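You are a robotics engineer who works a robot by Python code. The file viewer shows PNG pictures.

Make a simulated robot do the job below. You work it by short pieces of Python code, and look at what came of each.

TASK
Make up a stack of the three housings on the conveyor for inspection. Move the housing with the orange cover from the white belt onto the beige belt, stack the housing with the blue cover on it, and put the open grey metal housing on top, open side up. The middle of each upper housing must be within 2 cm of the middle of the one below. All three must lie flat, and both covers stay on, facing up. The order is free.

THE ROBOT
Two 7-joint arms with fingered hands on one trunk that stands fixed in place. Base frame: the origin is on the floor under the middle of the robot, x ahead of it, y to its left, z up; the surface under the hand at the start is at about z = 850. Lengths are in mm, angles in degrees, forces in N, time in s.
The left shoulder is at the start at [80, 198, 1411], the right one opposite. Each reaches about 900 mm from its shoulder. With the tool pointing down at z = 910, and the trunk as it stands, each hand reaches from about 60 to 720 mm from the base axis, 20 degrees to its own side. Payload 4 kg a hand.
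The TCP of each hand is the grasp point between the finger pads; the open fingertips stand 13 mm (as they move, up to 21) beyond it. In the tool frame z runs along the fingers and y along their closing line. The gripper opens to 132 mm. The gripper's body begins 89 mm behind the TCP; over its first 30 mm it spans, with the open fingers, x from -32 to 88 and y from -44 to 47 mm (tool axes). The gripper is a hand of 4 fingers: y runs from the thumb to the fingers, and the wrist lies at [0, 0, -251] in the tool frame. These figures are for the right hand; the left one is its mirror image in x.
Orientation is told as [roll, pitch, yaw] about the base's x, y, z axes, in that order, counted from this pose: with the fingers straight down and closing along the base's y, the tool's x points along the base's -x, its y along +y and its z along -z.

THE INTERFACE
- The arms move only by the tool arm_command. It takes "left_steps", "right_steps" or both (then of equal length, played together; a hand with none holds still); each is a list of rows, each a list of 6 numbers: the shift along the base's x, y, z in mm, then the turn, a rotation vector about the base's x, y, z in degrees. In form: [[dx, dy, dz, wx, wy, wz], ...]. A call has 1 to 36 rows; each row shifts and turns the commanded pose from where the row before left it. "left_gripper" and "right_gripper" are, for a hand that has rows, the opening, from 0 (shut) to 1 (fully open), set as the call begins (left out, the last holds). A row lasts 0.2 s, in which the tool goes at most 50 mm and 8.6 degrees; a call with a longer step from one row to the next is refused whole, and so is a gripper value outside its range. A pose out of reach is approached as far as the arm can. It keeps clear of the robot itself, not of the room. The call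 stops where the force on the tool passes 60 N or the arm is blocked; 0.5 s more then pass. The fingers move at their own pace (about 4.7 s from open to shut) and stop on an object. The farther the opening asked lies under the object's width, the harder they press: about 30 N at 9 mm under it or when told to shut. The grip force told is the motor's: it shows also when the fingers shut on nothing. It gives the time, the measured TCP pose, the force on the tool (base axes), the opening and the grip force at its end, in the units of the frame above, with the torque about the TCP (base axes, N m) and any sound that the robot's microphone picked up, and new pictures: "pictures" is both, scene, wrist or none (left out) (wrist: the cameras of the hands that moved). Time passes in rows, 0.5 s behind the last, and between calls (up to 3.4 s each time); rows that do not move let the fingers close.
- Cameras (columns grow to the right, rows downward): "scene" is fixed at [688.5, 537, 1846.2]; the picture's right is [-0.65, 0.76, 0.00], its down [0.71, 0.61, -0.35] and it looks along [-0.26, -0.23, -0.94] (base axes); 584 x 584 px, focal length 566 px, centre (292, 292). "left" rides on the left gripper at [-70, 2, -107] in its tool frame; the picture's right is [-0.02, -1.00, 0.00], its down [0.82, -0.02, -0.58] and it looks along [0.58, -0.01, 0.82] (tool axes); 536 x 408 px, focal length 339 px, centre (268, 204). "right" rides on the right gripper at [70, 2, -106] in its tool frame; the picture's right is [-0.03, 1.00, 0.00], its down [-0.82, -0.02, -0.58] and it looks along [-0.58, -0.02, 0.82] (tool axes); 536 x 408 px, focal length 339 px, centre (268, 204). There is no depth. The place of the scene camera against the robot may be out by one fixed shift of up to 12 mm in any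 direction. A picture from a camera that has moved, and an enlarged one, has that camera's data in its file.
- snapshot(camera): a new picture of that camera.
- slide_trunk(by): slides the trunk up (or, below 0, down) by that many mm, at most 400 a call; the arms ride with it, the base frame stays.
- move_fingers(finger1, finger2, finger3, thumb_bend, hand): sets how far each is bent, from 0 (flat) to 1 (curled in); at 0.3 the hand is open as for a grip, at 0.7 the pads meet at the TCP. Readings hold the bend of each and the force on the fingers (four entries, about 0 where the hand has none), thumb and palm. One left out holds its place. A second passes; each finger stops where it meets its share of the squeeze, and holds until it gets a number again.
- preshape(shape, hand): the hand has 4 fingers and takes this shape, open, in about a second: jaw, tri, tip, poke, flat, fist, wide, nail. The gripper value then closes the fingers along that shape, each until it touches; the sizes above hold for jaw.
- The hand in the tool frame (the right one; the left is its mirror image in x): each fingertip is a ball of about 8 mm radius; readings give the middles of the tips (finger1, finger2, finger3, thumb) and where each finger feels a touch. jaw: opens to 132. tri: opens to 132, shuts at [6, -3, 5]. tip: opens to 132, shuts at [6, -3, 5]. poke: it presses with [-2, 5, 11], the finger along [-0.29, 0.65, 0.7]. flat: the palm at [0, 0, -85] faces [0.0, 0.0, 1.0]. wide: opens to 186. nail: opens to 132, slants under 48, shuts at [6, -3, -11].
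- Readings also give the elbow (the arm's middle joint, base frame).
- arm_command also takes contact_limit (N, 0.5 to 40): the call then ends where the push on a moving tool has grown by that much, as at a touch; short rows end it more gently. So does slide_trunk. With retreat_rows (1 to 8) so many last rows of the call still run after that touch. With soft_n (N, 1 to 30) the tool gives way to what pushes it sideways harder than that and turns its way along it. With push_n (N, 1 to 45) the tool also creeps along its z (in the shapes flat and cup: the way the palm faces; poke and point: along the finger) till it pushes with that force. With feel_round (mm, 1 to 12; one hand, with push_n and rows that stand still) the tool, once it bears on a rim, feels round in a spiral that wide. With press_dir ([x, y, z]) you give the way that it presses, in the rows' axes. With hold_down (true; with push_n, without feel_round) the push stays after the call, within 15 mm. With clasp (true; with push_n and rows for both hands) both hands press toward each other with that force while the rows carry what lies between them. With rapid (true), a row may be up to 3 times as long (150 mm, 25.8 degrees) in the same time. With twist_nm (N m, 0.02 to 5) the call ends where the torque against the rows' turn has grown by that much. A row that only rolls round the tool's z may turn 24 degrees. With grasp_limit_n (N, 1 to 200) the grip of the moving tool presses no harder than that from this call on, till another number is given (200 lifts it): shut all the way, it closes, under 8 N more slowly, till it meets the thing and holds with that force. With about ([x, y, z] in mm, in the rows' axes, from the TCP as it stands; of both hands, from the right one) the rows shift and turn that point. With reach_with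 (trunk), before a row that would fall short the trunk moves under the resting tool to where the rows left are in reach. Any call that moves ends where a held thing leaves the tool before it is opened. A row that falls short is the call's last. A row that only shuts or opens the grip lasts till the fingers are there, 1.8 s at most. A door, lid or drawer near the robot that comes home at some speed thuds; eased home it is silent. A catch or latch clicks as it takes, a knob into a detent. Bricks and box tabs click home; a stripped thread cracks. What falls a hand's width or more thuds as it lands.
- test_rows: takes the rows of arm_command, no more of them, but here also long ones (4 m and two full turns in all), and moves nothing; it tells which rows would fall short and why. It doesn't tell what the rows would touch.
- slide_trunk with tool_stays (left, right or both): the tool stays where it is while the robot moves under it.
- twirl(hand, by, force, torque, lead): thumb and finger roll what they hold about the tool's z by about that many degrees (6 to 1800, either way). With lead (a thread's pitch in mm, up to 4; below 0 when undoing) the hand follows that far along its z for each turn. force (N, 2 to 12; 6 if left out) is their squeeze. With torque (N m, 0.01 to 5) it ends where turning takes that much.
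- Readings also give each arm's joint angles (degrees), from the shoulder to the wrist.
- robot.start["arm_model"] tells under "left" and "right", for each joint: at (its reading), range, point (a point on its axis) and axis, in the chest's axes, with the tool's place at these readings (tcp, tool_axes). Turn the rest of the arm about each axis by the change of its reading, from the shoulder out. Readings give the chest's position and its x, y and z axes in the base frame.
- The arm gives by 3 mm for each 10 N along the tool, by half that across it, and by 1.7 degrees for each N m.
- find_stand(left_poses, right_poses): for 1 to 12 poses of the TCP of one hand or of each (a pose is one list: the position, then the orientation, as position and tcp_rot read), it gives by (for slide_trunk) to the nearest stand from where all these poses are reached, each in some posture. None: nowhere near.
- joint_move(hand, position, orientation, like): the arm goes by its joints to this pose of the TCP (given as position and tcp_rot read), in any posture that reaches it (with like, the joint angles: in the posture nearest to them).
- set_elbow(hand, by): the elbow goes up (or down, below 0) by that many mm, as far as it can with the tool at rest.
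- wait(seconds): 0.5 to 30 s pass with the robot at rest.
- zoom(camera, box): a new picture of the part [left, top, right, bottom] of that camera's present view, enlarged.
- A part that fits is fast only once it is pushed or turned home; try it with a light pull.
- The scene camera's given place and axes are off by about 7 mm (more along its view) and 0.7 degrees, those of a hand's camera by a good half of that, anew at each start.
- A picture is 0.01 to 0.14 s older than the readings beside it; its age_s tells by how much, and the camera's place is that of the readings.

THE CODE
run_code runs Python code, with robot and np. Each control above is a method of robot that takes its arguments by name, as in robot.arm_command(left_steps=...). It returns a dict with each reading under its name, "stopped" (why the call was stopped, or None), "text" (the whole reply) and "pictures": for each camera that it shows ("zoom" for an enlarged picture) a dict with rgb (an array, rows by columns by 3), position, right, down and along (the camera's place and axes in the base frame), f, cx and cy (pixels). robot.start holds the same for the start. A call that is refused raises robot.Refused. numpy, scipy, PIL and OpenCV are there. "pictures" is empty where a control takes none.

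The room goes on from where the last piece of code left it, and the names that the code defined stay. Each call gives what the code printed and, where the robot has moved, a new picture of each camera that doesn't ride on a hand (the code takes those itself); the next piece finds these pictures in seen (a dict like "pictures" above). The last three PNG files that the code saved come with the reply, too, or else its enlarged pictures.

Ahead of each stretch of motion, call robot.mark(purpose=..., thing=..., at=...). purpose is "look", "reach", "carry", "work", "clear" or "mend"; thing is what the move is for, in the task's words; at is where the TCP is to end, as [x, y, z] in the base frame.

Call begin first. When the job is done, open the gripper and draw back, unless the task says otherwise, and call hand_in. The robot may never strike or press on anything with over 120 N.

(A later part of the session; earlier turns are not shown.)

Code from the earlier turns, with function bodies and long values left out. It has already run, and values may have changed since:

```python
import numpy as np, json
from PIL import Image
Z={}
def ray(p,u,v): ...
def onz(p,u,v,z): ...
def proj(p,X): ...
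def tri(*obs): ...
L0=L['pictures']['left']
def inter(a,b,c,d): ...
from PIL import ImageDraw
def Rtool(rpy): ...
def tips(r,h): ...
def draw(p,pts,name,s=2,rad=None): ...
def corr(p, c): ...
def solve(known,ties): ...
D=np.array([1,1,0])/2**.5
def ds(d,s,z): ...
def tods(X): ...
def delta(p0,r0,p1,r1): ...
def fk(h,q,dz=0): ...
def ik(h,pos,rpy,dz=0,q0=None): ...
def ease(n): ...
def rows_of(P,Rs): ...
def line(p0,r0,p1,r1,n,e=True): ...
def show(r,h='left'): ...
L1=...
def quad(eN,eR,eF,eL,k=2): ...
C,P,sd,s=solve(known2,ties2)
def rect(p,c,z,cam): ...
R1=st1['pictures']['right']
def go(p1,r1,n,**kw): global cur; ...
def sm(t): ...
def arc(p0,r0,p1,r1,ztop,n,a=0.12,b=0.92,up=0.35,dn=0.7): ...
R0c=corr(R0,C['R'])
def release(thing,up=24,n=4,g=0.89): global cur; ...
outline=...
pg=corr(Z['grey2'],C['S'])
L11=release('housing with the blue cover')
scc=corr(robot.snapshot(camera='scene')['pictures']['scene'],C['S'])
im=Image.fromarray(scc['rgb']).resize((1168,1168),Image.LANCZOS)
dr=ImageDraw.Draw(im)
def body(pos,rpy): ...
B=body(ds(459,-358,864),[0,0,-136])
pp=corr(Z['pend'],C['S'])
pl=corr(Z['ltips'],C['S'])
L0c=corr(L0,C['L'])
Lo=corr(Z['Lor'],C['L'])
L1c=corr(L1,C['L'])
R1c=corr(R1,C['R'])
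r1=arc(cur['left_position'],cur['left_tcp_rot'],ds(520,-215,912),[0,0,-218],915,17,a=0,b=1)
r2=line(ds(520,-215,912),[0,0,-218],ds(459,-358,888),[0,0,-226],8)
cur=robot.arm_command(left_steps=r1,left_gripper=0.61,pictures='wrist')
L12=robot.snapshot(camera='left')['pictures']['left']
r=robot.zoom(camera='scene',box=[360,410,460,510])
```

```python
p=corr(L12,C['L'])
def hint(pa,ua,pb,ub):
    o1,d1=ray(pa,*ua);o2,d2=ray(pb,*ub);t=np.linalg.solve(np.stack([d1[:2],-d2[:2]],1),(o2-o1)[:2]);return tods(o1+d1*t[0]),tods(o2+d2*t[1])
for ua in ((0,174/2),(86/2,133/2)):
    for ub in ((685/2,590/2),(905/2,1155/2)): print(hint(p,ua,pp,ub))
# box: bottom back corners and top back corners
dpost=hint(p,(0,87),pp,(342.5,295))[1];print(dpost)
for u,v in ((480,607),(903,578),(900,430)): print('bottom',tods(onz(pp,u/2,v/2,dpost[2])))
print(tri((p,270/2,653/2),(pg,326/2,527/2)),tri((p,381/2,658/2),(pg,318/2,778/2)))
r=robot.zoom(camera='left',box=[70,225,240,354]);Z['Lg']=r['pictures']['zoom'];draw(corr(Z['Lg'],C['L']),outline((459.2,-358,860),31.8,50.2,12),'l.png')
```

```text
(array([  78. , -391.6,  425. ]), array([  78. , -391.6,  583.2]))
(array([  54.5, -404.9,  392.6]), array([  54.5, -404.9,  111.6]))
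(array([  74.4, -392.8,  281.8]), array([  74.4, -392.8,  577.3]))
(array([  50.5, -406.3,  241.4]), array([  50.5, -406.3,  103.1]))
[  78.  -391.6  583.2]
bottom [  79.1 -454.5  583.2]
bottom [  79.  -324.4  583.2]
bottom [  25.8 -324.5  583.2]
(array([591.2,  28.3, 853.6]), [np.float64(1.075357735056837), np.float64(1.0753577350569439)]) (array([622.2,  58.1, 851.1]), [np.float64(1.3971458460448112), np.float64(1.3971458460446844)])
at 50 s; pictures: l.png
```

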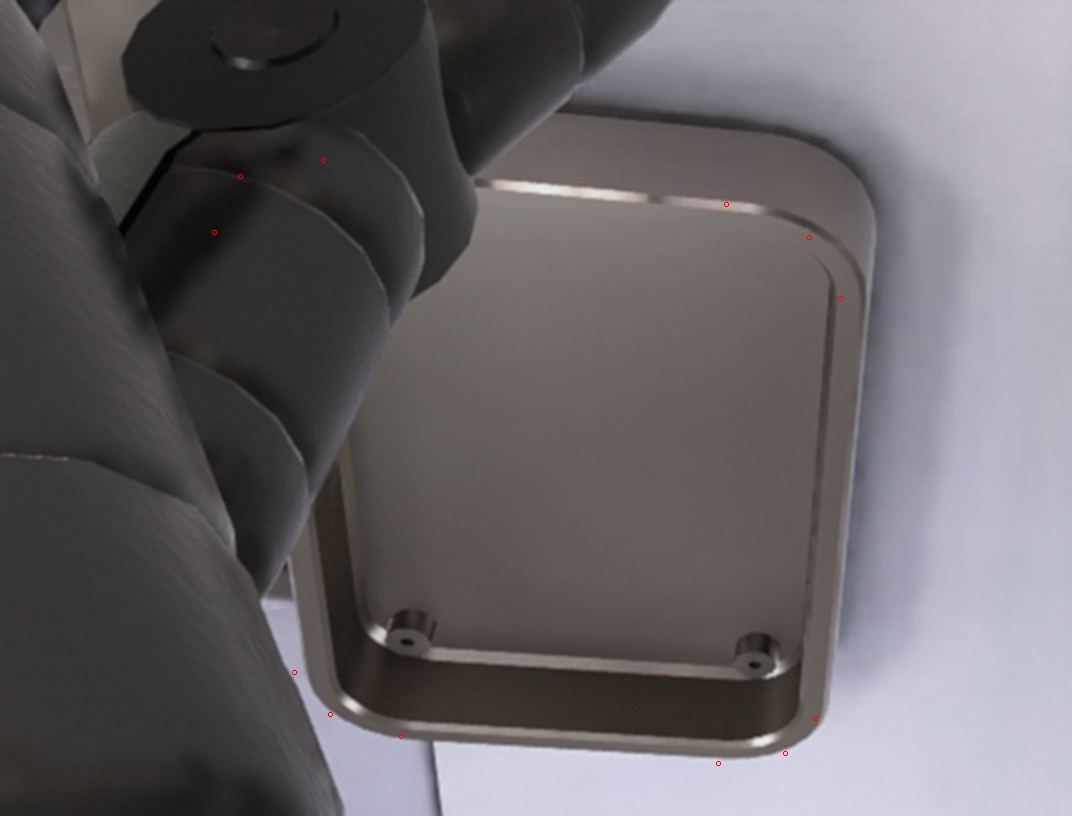

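```python
rows=arc(cur['left_position'],cur['left_tcp_rot'],ds(461,-357.5,884),[0,0,134],908,9,a=0,b=0.95,dn=0.3)
cur=robot.arm_command(left_steps=rows);show(cur)
sn=robot.snapshot(camera='left');L13=sn['pictures']['left']
draw(corr(L13,C['L']),outline((461,-357.5,860),31.8,50.2,12),'l.png')
```

```text
max step 27.4 1.4
t 52.6 stop None
 pos [580.2, 71.3, 885.2] ds [ 460.7 -359.8  885.2] rot [0.1, 0.1, 133.8] F [-0.7, -0.2, 0.8] T [-0.01, -0.01, 0.04]
 grip 79.6 0.1 [0.0, 0.0, 0.1, 0.0, 0.0, 0.0] q [-14.0, 13.0, 61.7, 31.4, 130.1, 134.5, 8.0] elbow [ 305.5  -95.9 1089. ] chest [4.3, 0.1, 1262.9]
 tips [[-17.7, 47.7, 5.0], [18.1, 48.7, 4.0], [18.6, -48.6, 5.3], [-18.5, -48.5, 6.4]] z [880.3 881.3 879.8 878.7]
at 53 s; pictures: scene, l.png
```

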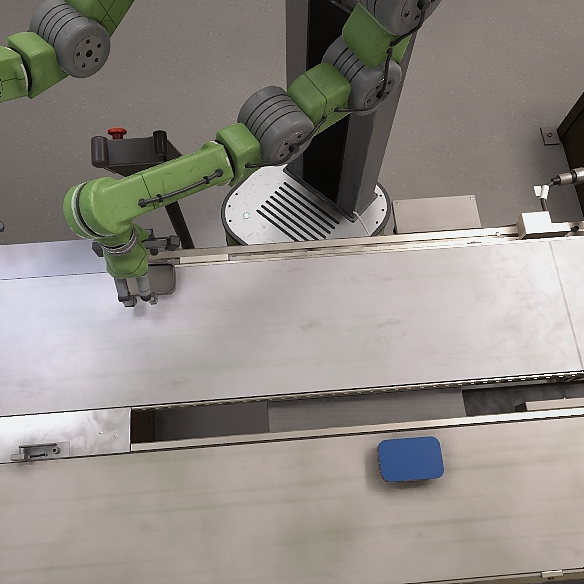

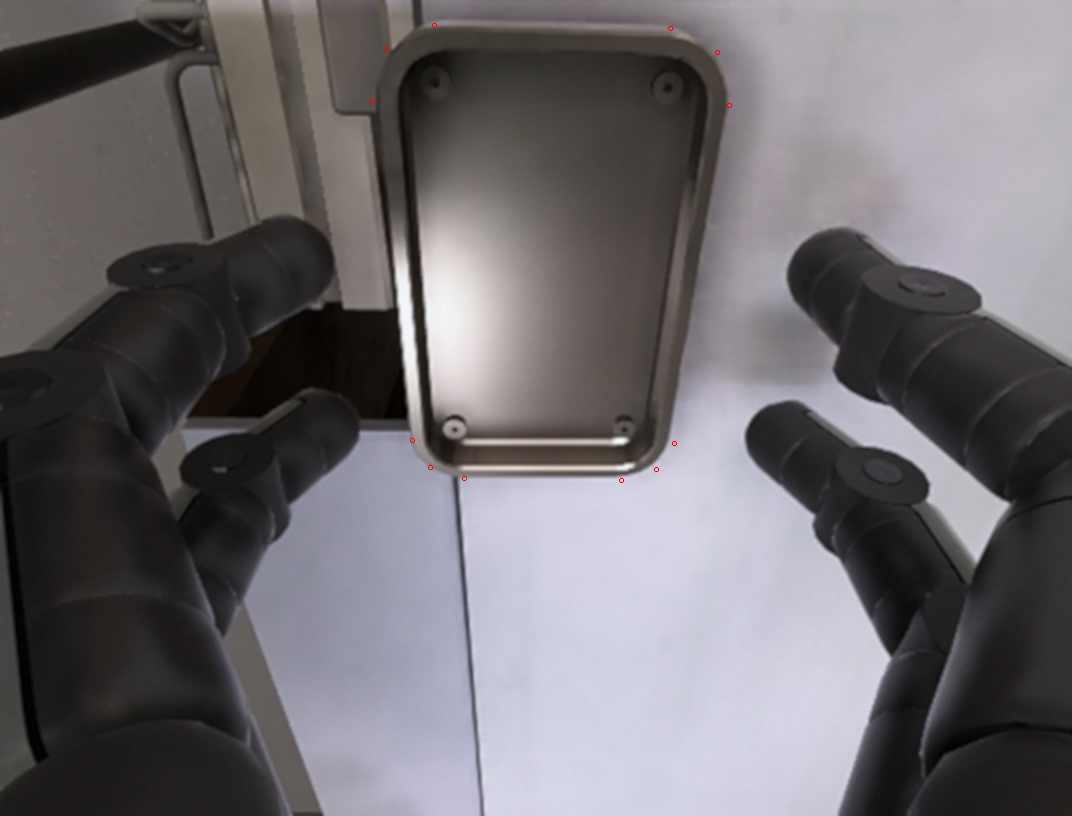

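```python
g13=quad(((726,110),(670,440)),((460,477),(625,477)),((378,105),(415,435)),((435,28),(670,31)))
for z in (858,860): print(rect(L13,g13,z,'L'))
c=rect(L13,g13,859.5,'L')[0]
rows=line(cur['left_position'],cur['left_tcp_rot'],[c[0],c[1],865],[0,0,134.8],5)+[[0,0,-0.8,0,0,0]]*5
cur=robot.arm_command(left_steps=rows,contact_limit=2.5,pictures='wrist');show(cur)
draw(cur['pictures']['left'],[],'l.png')
if cur['left_position'][2]<864.2:
    cur=robot.arm_command(left_steps=[[0]*6]*3,left_gripper=0.3,grasp_limit_n=12,pictures='wrist');show(cur)
    st14=cur;L14=cur['pictures']['left'];draw(L14,[],'l2.png')
```

```text
(array([579.4,  72.6, 858. ]), array([ 461. , -358.3,  858. ]), array([100.3,  62.6, 101.3,  63.2]), np.float64(45.4), np.float64(134.6))
(array([578.6,  73.3, 860. ]), array([ 461. , -357.3,  860. ]), array([98.8, 61.7, 99.8, 62.2]), np.float64(45.4), np.float64(134.6))
t 55.2 stop stopped in row 10 (left hand): the force on the tool changed by as much as was asked; the commanded pose now lies on the row's line, as far along as the tool got
 pos [577.6, 74.4, 863.2] ds [ 461.  -355.8  863.2] rot [-0.2, -0.1, 134.9] F [0.2, -0.5, -0.3] T [-0.02, -0.01, 0.02]
 grip 79.6 0.1 [0.0, 0.0, 0.4, 0.1, 0.0, 0.0] q [-14.1, 12.1, 58.6, 33.7, 131.9, 131.2, 11.2] elbow [ 300.   -92.6 1077.1] chest [4.7, -0.1, 1263.1]
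 tips [[-17.7, 47.7, 5.0], [18.1, 48.7, 4.0], [18.6, -48.6, 5.3], [-18.5, -48.5, 6.4]] z [858.1 859.  858.  857. ]
t 56.5 stop None
 pos [577.4, 74.4, 863.4] ds [ 460.9 -355.7  863.4] rot [-0.2, -0.1, 135.0] F [-0.2, -0.2, 1.5] T [-0.02, 0.01, 0.0]
 grip 57.5 12.1 [10.4, 10.6, 10.3, 0.1, 10.8, 0.0] q [-14.0, 12.1, 58.6, 33.7, 132.0, 131.2, 11.1] elbow [ 300.   -92.6 1077.1] chest [4.5, -0.1, 1263.1]
 tips [[-18.4, 37.0, 5.1], [18.4, 37.2, 4.5], [18.3, -36.9, 3.7], [-19.2, -37.5, 4.7]] z [858.2 858.7 859.8 858.9]
  left_mean force: [0.23, 0.04, 0.75]
  left_touch: [[-17.9, 31.4, 5.2], [18.2, 32.1, 5.1], [19.2, -32.1, 4.8], [-19.3, -31.0, 5.0]]
  right_mean force: [0.04, -0.17, 0.14]
at 57 s; pictures: scene, l.png, l2.png
```

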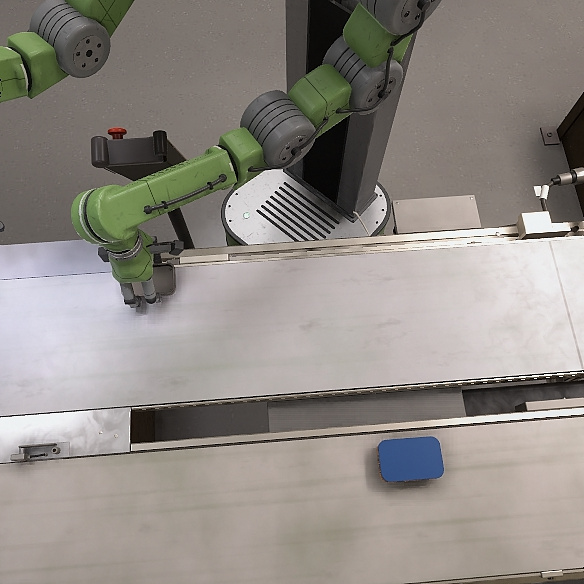

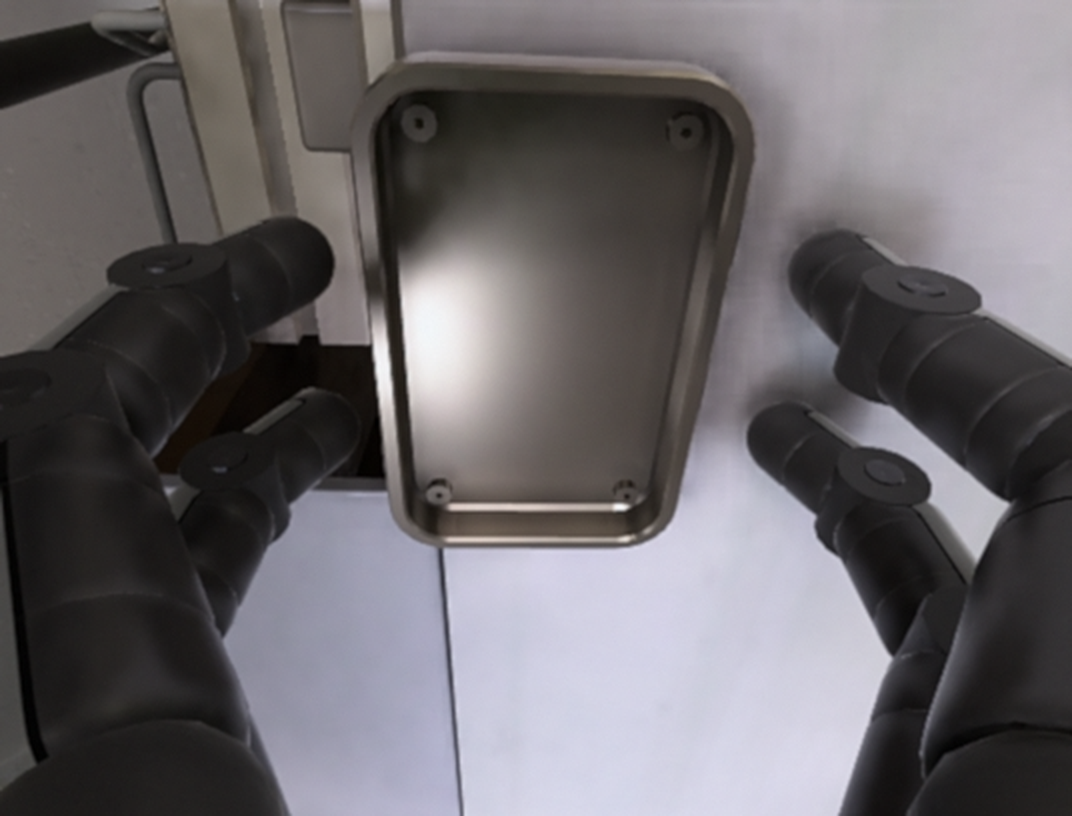

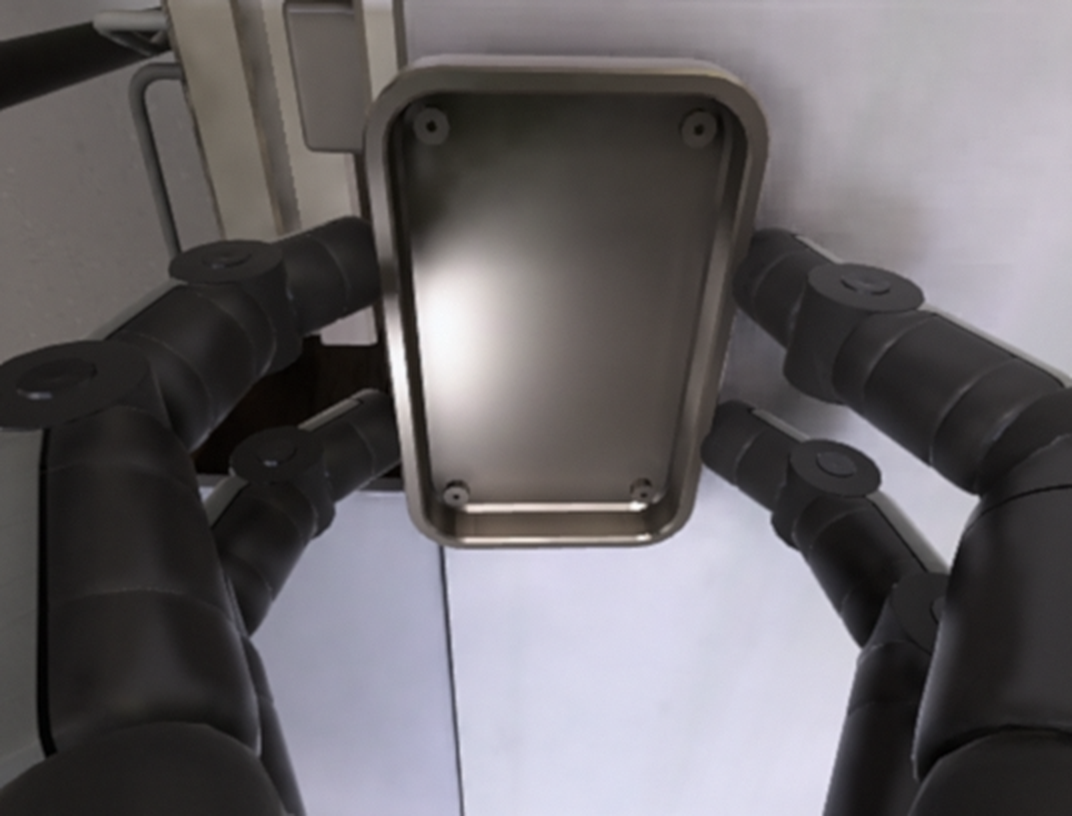

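```python
g14=quad(((766,150),(694,500)),((460,548),(645,547)),((366,140),(410,505)),((430,66),(700,70)))
gc=rect(L14,g14,859.5,'L');print(gc)
off=gc[0]-np.array(st14['left_position']);off[2]=0;print('offset',tods(off))
b11=quad(((300,205),(331,375)),((365,139),(750,148)),((821,215),(776,385)),((395,424),(710,431)))
bc=rect(L11,b11,875,'L');print(bc)
tgt=(bc[0]+ds(823,84.5,0))/2-off;tgt[2]=901;print(tods(tgt))
rows=arc(cur['left_position'],cur['left_tcp_rot'],tgt,[0,0,134.5],916,27,a=0.1,b=0.93,up=0.3,dn=0.78)
t=robot.test_rows(left_steps=rows+[[0,0,-9,0,0,0]]*2);print(t['text'])
if 'short' not in t['text']:
    robot.mark(purpose='carry',thing='open grey metal housing',at=[float(tgt[0]),float(tgt[1]),889.])
    cur=robot.arm_command(left_steps=rows,pictures='wrist');show(cur)
    L15=cur['pictures']['left'];draw(L15,[],'l.png')
    r=robot.zoom(camera='scene',box=[355,410,455,510]);draw(r['pictures']['zoom'],[],'c.png',s=1)
```

```text
(array([582. ,  73.6, 859.5]), array([ 463.6, -359.6,  859.5]), array([101.1,  63.2, 102.4,  63.1]), np.float64(46.5), np.float64(135.6))
offset [ 2.7 -3.9  0. ]
(array([522.1, 641.4, 875. ]), array([822.7,  84.4, 875. ]), array([ 66.4, 103.2,  66.6, 103.4]), np.float64(-45.0), np.float64(45.2))
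[820.2  88.3 901. ]
max step 38.2 0.0
every row is in reach
left fingertips at the last pose, as now bent (base frame): [[480.0, 630.0, 879.0], [505.0, 604.0, 879.0], [558.0, 656.0, 878.0], [532.0, 683.0, 878.0]]
t 62.9 stop None
 pos [518.7, 644.5, 902.1] ds [822.5  89.  902.1] rot [0.1, 0.0, 134.3] F [0.1, 0.0, -0.7] T [-0.03, 0.01, 0.02]
 grip 57.5 11.9 [10.3, 10.5, 10.0, 0.0, 10.8, 0.0] q [45.7, 58.2, 19.5, 16.3, 142.0, 115.0, -39.4] elbow [ 510.3   85.6 1171.7] chest [4.6, 1.8, 1259.9]
 tips [[-18.4, 37.0, 5.1], [18.4, 37.2, 4.5], [18.3, -36.9, 3.7], [-19.2, -37.5, 4.7]] z [897.1 897.7 898.3 897.3]
  left_touch: [[-18.5, 32.6, 4.8], [17.6, 30.9, 4.8], [18.1, -31.9, 4.2], [-18.7, -31.5, 5.4]]
at 63 s; pictures: scene, l.png, c.png
```

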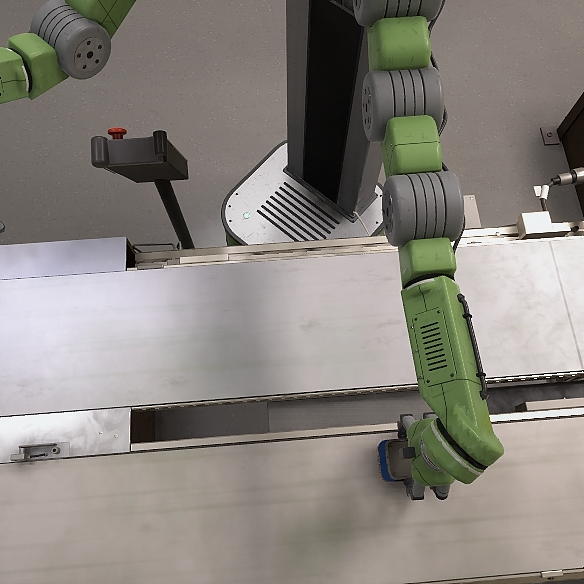

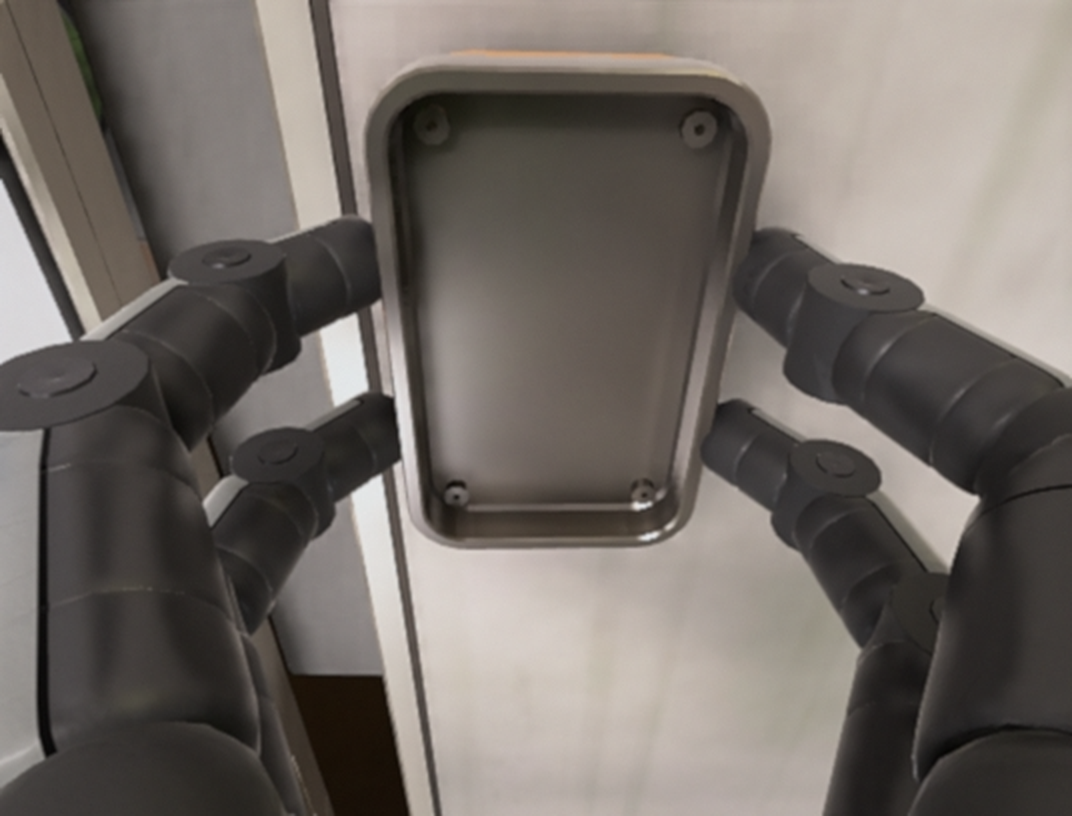

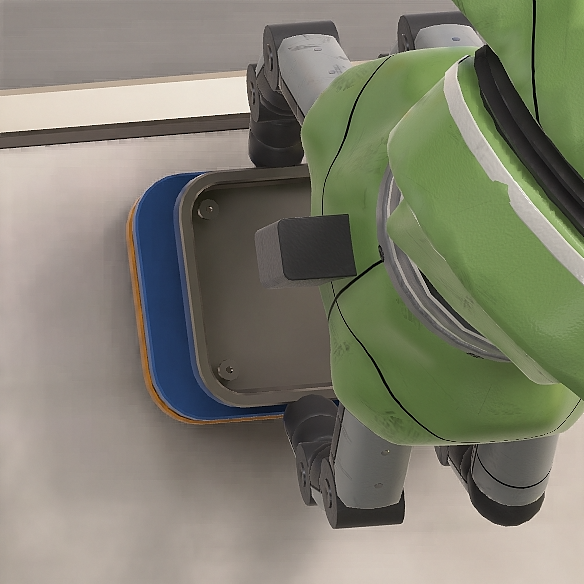

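```python
r=robot.zoom(camera='scene',box=[355,410,455,510]);pz=corr(r['pictures']['zoom'],C['S'])
for z in (898,900):
    print('grey left edge',tods(onz(pz,181,215,z)),tods(onz(pz,198,365,z)),'near',tods(onz(pz,240,167,z)),'far',tods(onz(pz,260,405,z)))
print('bosses',tods(onz(pz,208,209,893)),tods(onz(pz,227,370,893)))
print('blue left edge',tods(onz(pz,137,225,874)),tods(onz(pz,156,370,874)),'near',tods(onz(pz,190,173,874)),'far',tods(onz(pz,230,417,874)))
pb=corr(Z['bl_pl'],C['S']);print('blue before',tods(onz(pb,108,225,874)),tods(onz(pb,478,260,874)))
Image.fromarray(pz['rgb'][140:450,100:340]).resize((960,1240),Image.BICUBIC).save('c.png')
```

```text
grey left edge [802.2  41.6 898. ] [842.3  40.9 898. ] near [790.5  59.9 898. ] far [854.   56.4 898. ]
grey left edge [802.3  41.2 900. ] [842.4  40.5 900. ] near [790.7  59.5 900. ] far [854.1  56.1 900. ]
bosses [800.8  50.2 893. ] [844.1  49.5 893. ]
blue left edge [802.3  32.6 874. ] [842.1  32.8 874. ] near [789.1  49.7 874. ] far [856.2  51.9 874. ]
blue before [802.3  32.7 874. ] [820.2 136.8 874. ]
at 63 s; pictures: c.png
```

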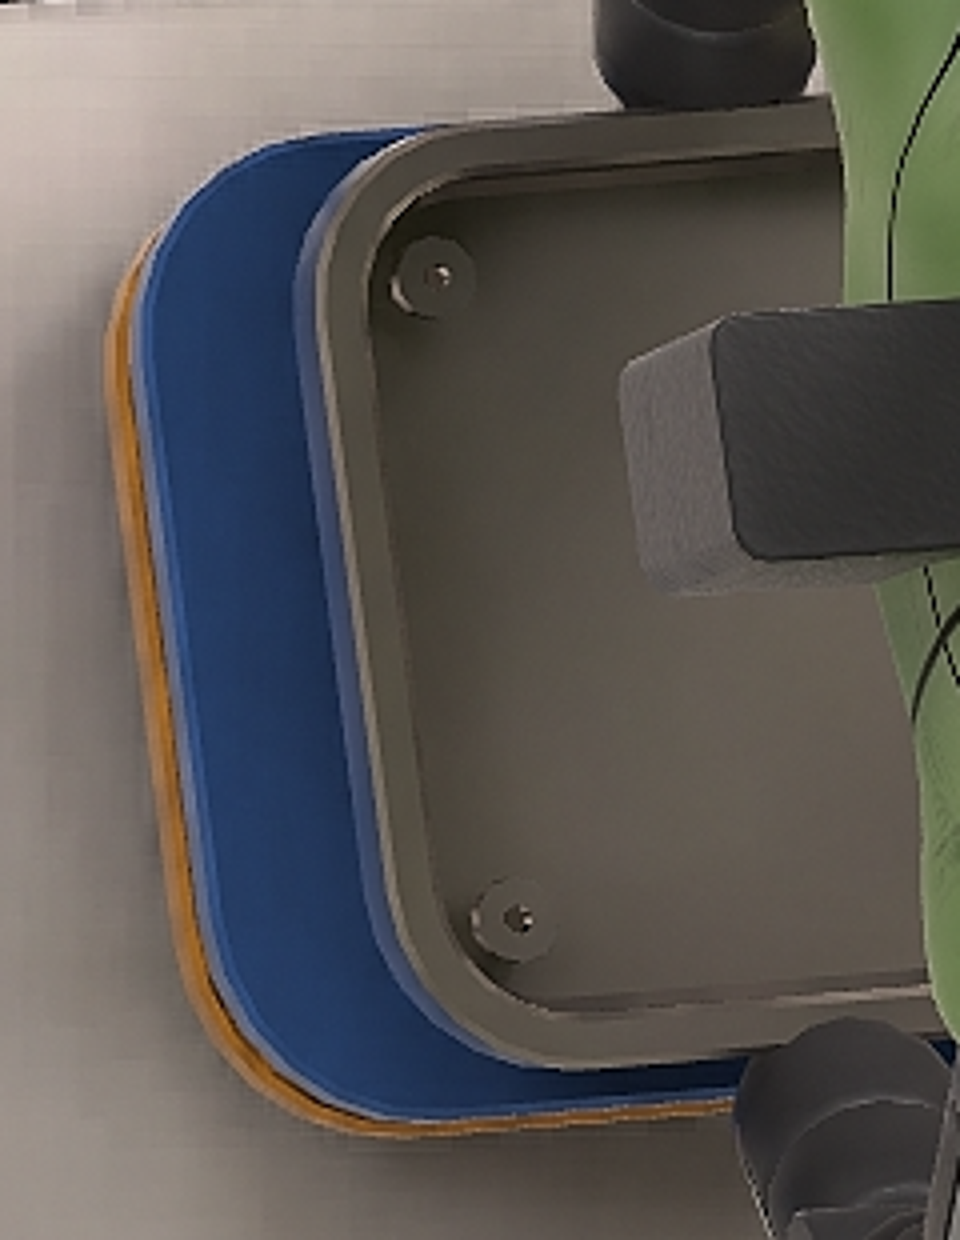

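```python
rows=line(cur['left_position'],cur['left_tcp_rot'],ds(822.8,83.2,892.5),[0,0,134.3],4)+[[0,0,-1.0,0,0,0]]*10
robot.mark(purpose='carry',thing='open grey metal housing',at=[float(a) for a in ds(822.8,83.2,889)])
cur=robot.arm_command(left_steps=rows,contact_limit=3,pictures='wrist');show(cur)
draw(cur['pictures']['left'],[],'l.png')
r=robot.zoom(camera='scene',box=[355,410,455,510]);draw(r['pictures']['zoom'],[],'c.png',s=1)
```

```text
t 65.1 stop stopped in row 8 (left hand): the force on the tool changed by as much as was asked; the commanded pose now lies on the row's line, as far along as the tool got
 pos [522.4, 639.3, 891.3] ds [821.4  82.7 891.3] rot [0.1, 0.0, 134.3] F [-0.3, -0.8, 0.5] T [0.03, 0.01, 0.02]
 grip 57.8 12.1 [10.5, 10.4, 10.0, 0.0, 10.9, 0.0] q [45.1, 58.4, 17.5, 17.1, 142.9, 113.4, -38.0] elbow [ 512.2   82.6 1163.6] chest [4.6, 1.8, 1259.8]
 tips [[-18.4, 37.0, 5.1], [18.4, 37.2, 4.5], [18.3, -36.9, 3.7], [-19.2, -37.5, 4.7]] z [886.3 886.9 887.5 886.5]
  left_touch: [[-17.5, 31.6, 4.3], [18.4, 30.6, 5.1], [17.7, -31.7, 5.7], [-18.4, -31.5, 5.2]]
at 65 s; pictures: scene, l.png, c.png
```

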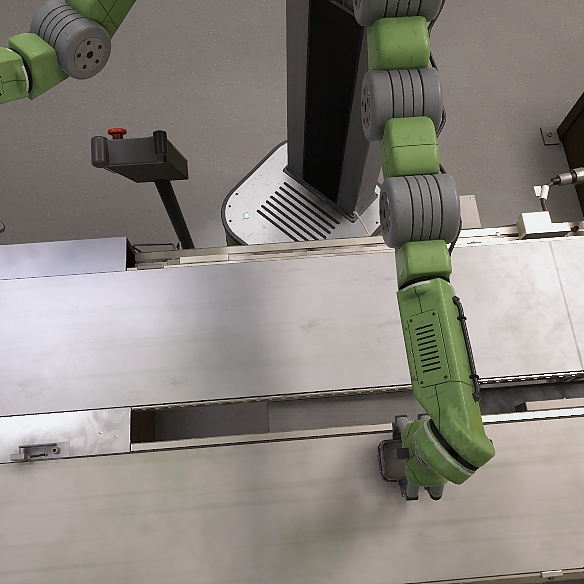

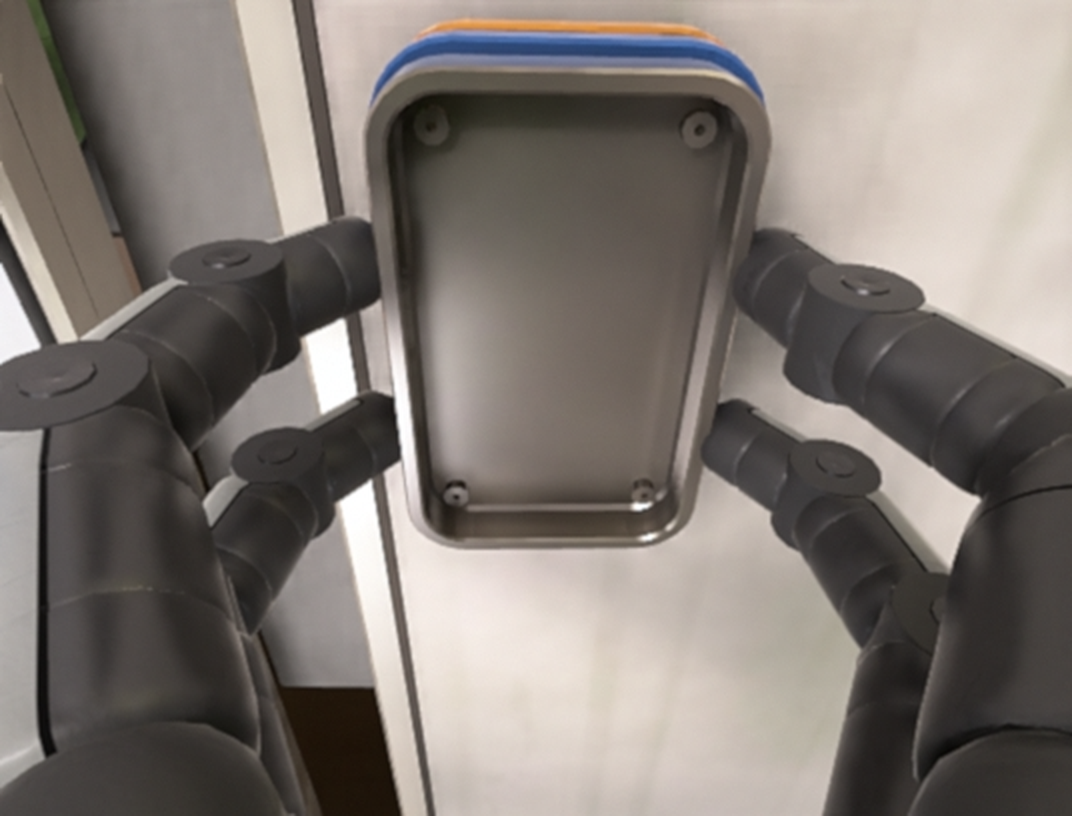

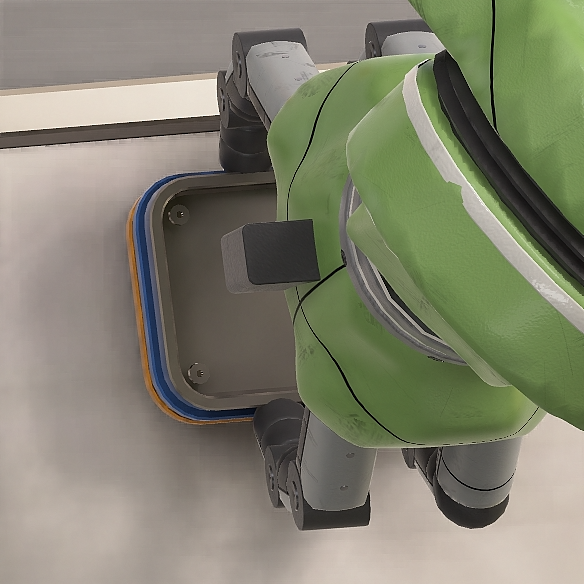

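```python
end=ds(690,83,960)
rows=[[0]*6]*3+arc(cur['left_position'],cur['left_tcp_rot'],end,cur['left_tcp_rot'],960,14,a=0.3,b=1,up=0.6)
t=robot.test_rows(left_steps=rows);print(t['text'])
if 'short' not in t['text']:
    robot.mark(purpose='clear',thing='open grey metal housing',at=[float(a) for a in end])
    cur=robot.arm_command(left_steps=rows,left_gripper=1.0,pictures='wrist');show(cur)
    draw(cur['pictures']['left'],[],'l.png')
    r=robot.zoom(camera='scene',box=[360,410,460,510]);Z['fin']=r['pictures']['zoom'];draw(corr(Z['fin'],C['S']),outline((822.8,84.6,886),31.6,50,12),'c.png')
```

```text
max step 19.9 0.0
every row is in reach
left fingertips at the last pose, as now bent (base frame): [[391.0, 534.0, 955.0], [417.0, 508.0, 955.0], [469.0, 560.0, 954.0], [444.0, 586.0, 954.0]]
t 71.1 stop None
 pos [428.7, 546.8, 960.8] ds [689.8  83.5 960.8] rot [0.2, 0.0, 134.3] F [-0.2, -0.4, 0.5] T [0.0, 0.0, -0.02]
 grip 131.6 0.1 [0.1, 0.1, 0.1, 0.0, 0.1, 0.1] q [45.2, 9.3, 79.4, 24.0, 120.2, 147.8, -60.7] elbow [ 390.4   87.  1129.6] chest [3.8, 0.7, 1262.6]
 tips [[-17.9, 74.8, 5.1], [17.9, 73.6, 5.1], [18.2, -73.5, 4.7], [-19.2, -73.5, 5.6]] z [956.  956.  955.8 954.9]
at 71 s; pictures: scene, l.png, c.png
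```

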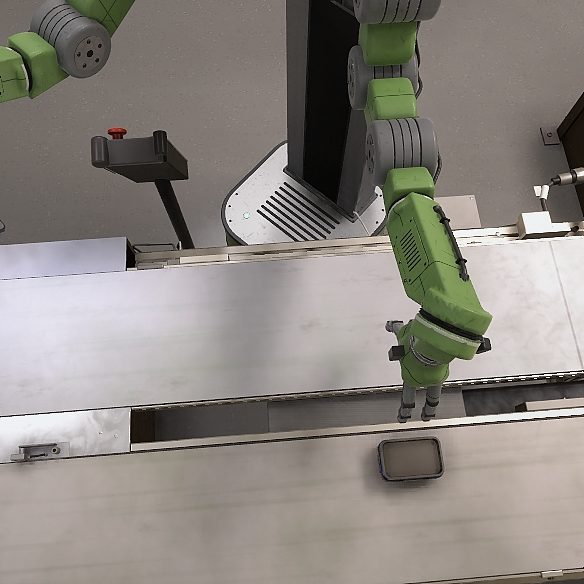

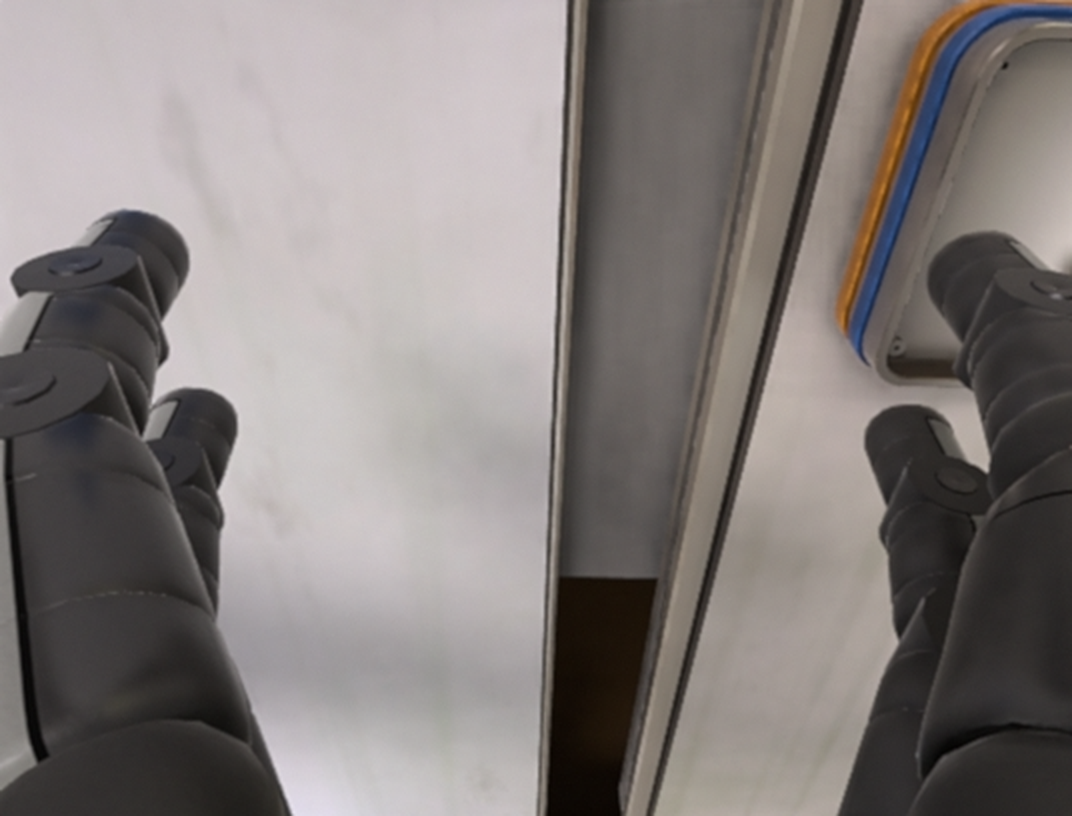

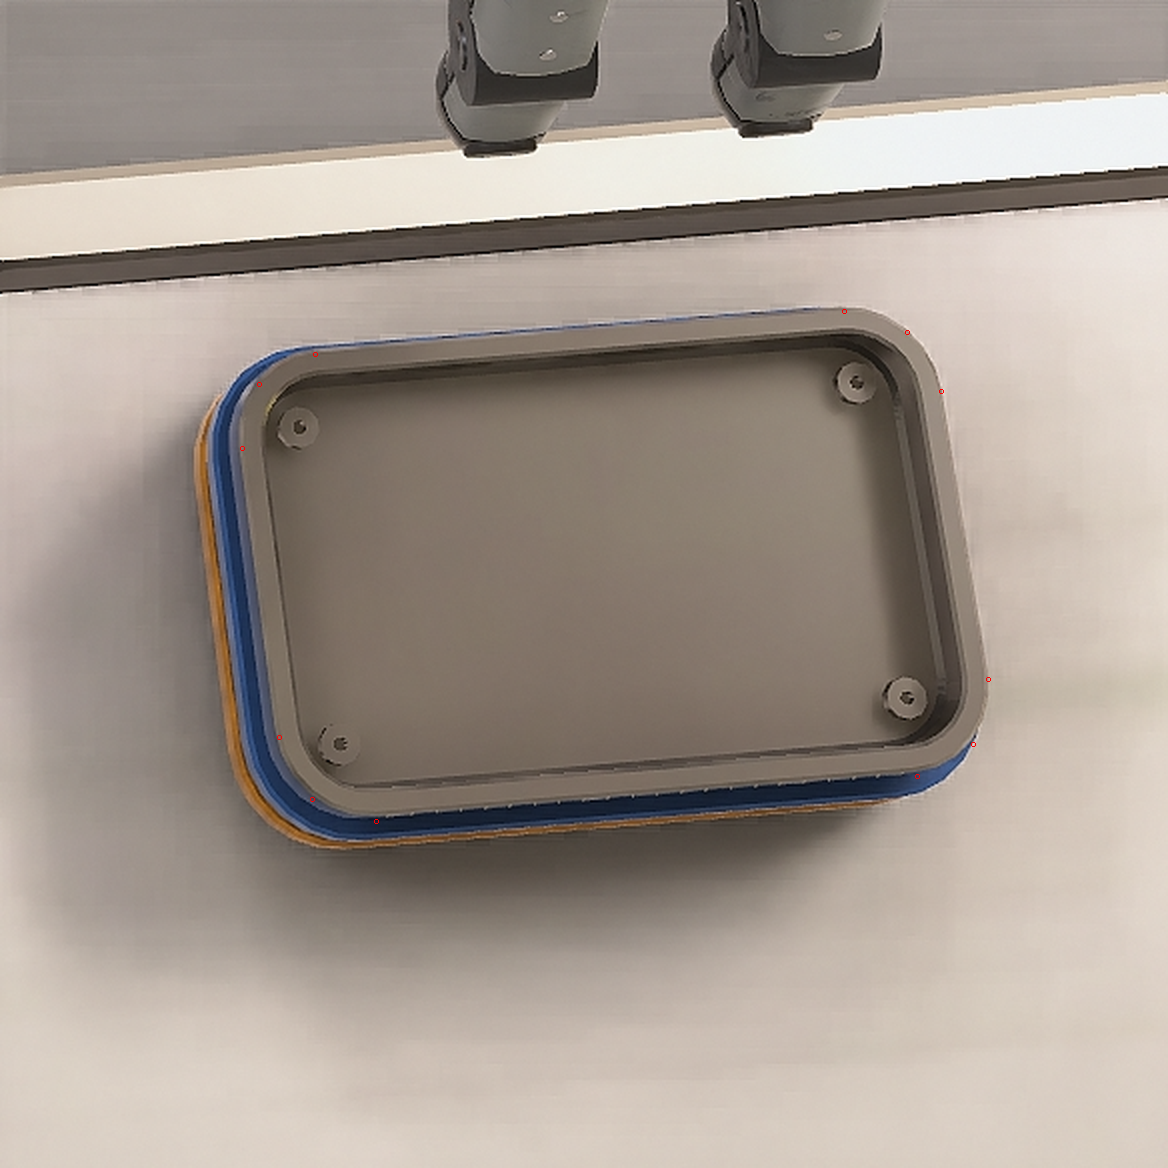

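Request:
hand_in()

```text
Handed in.
```

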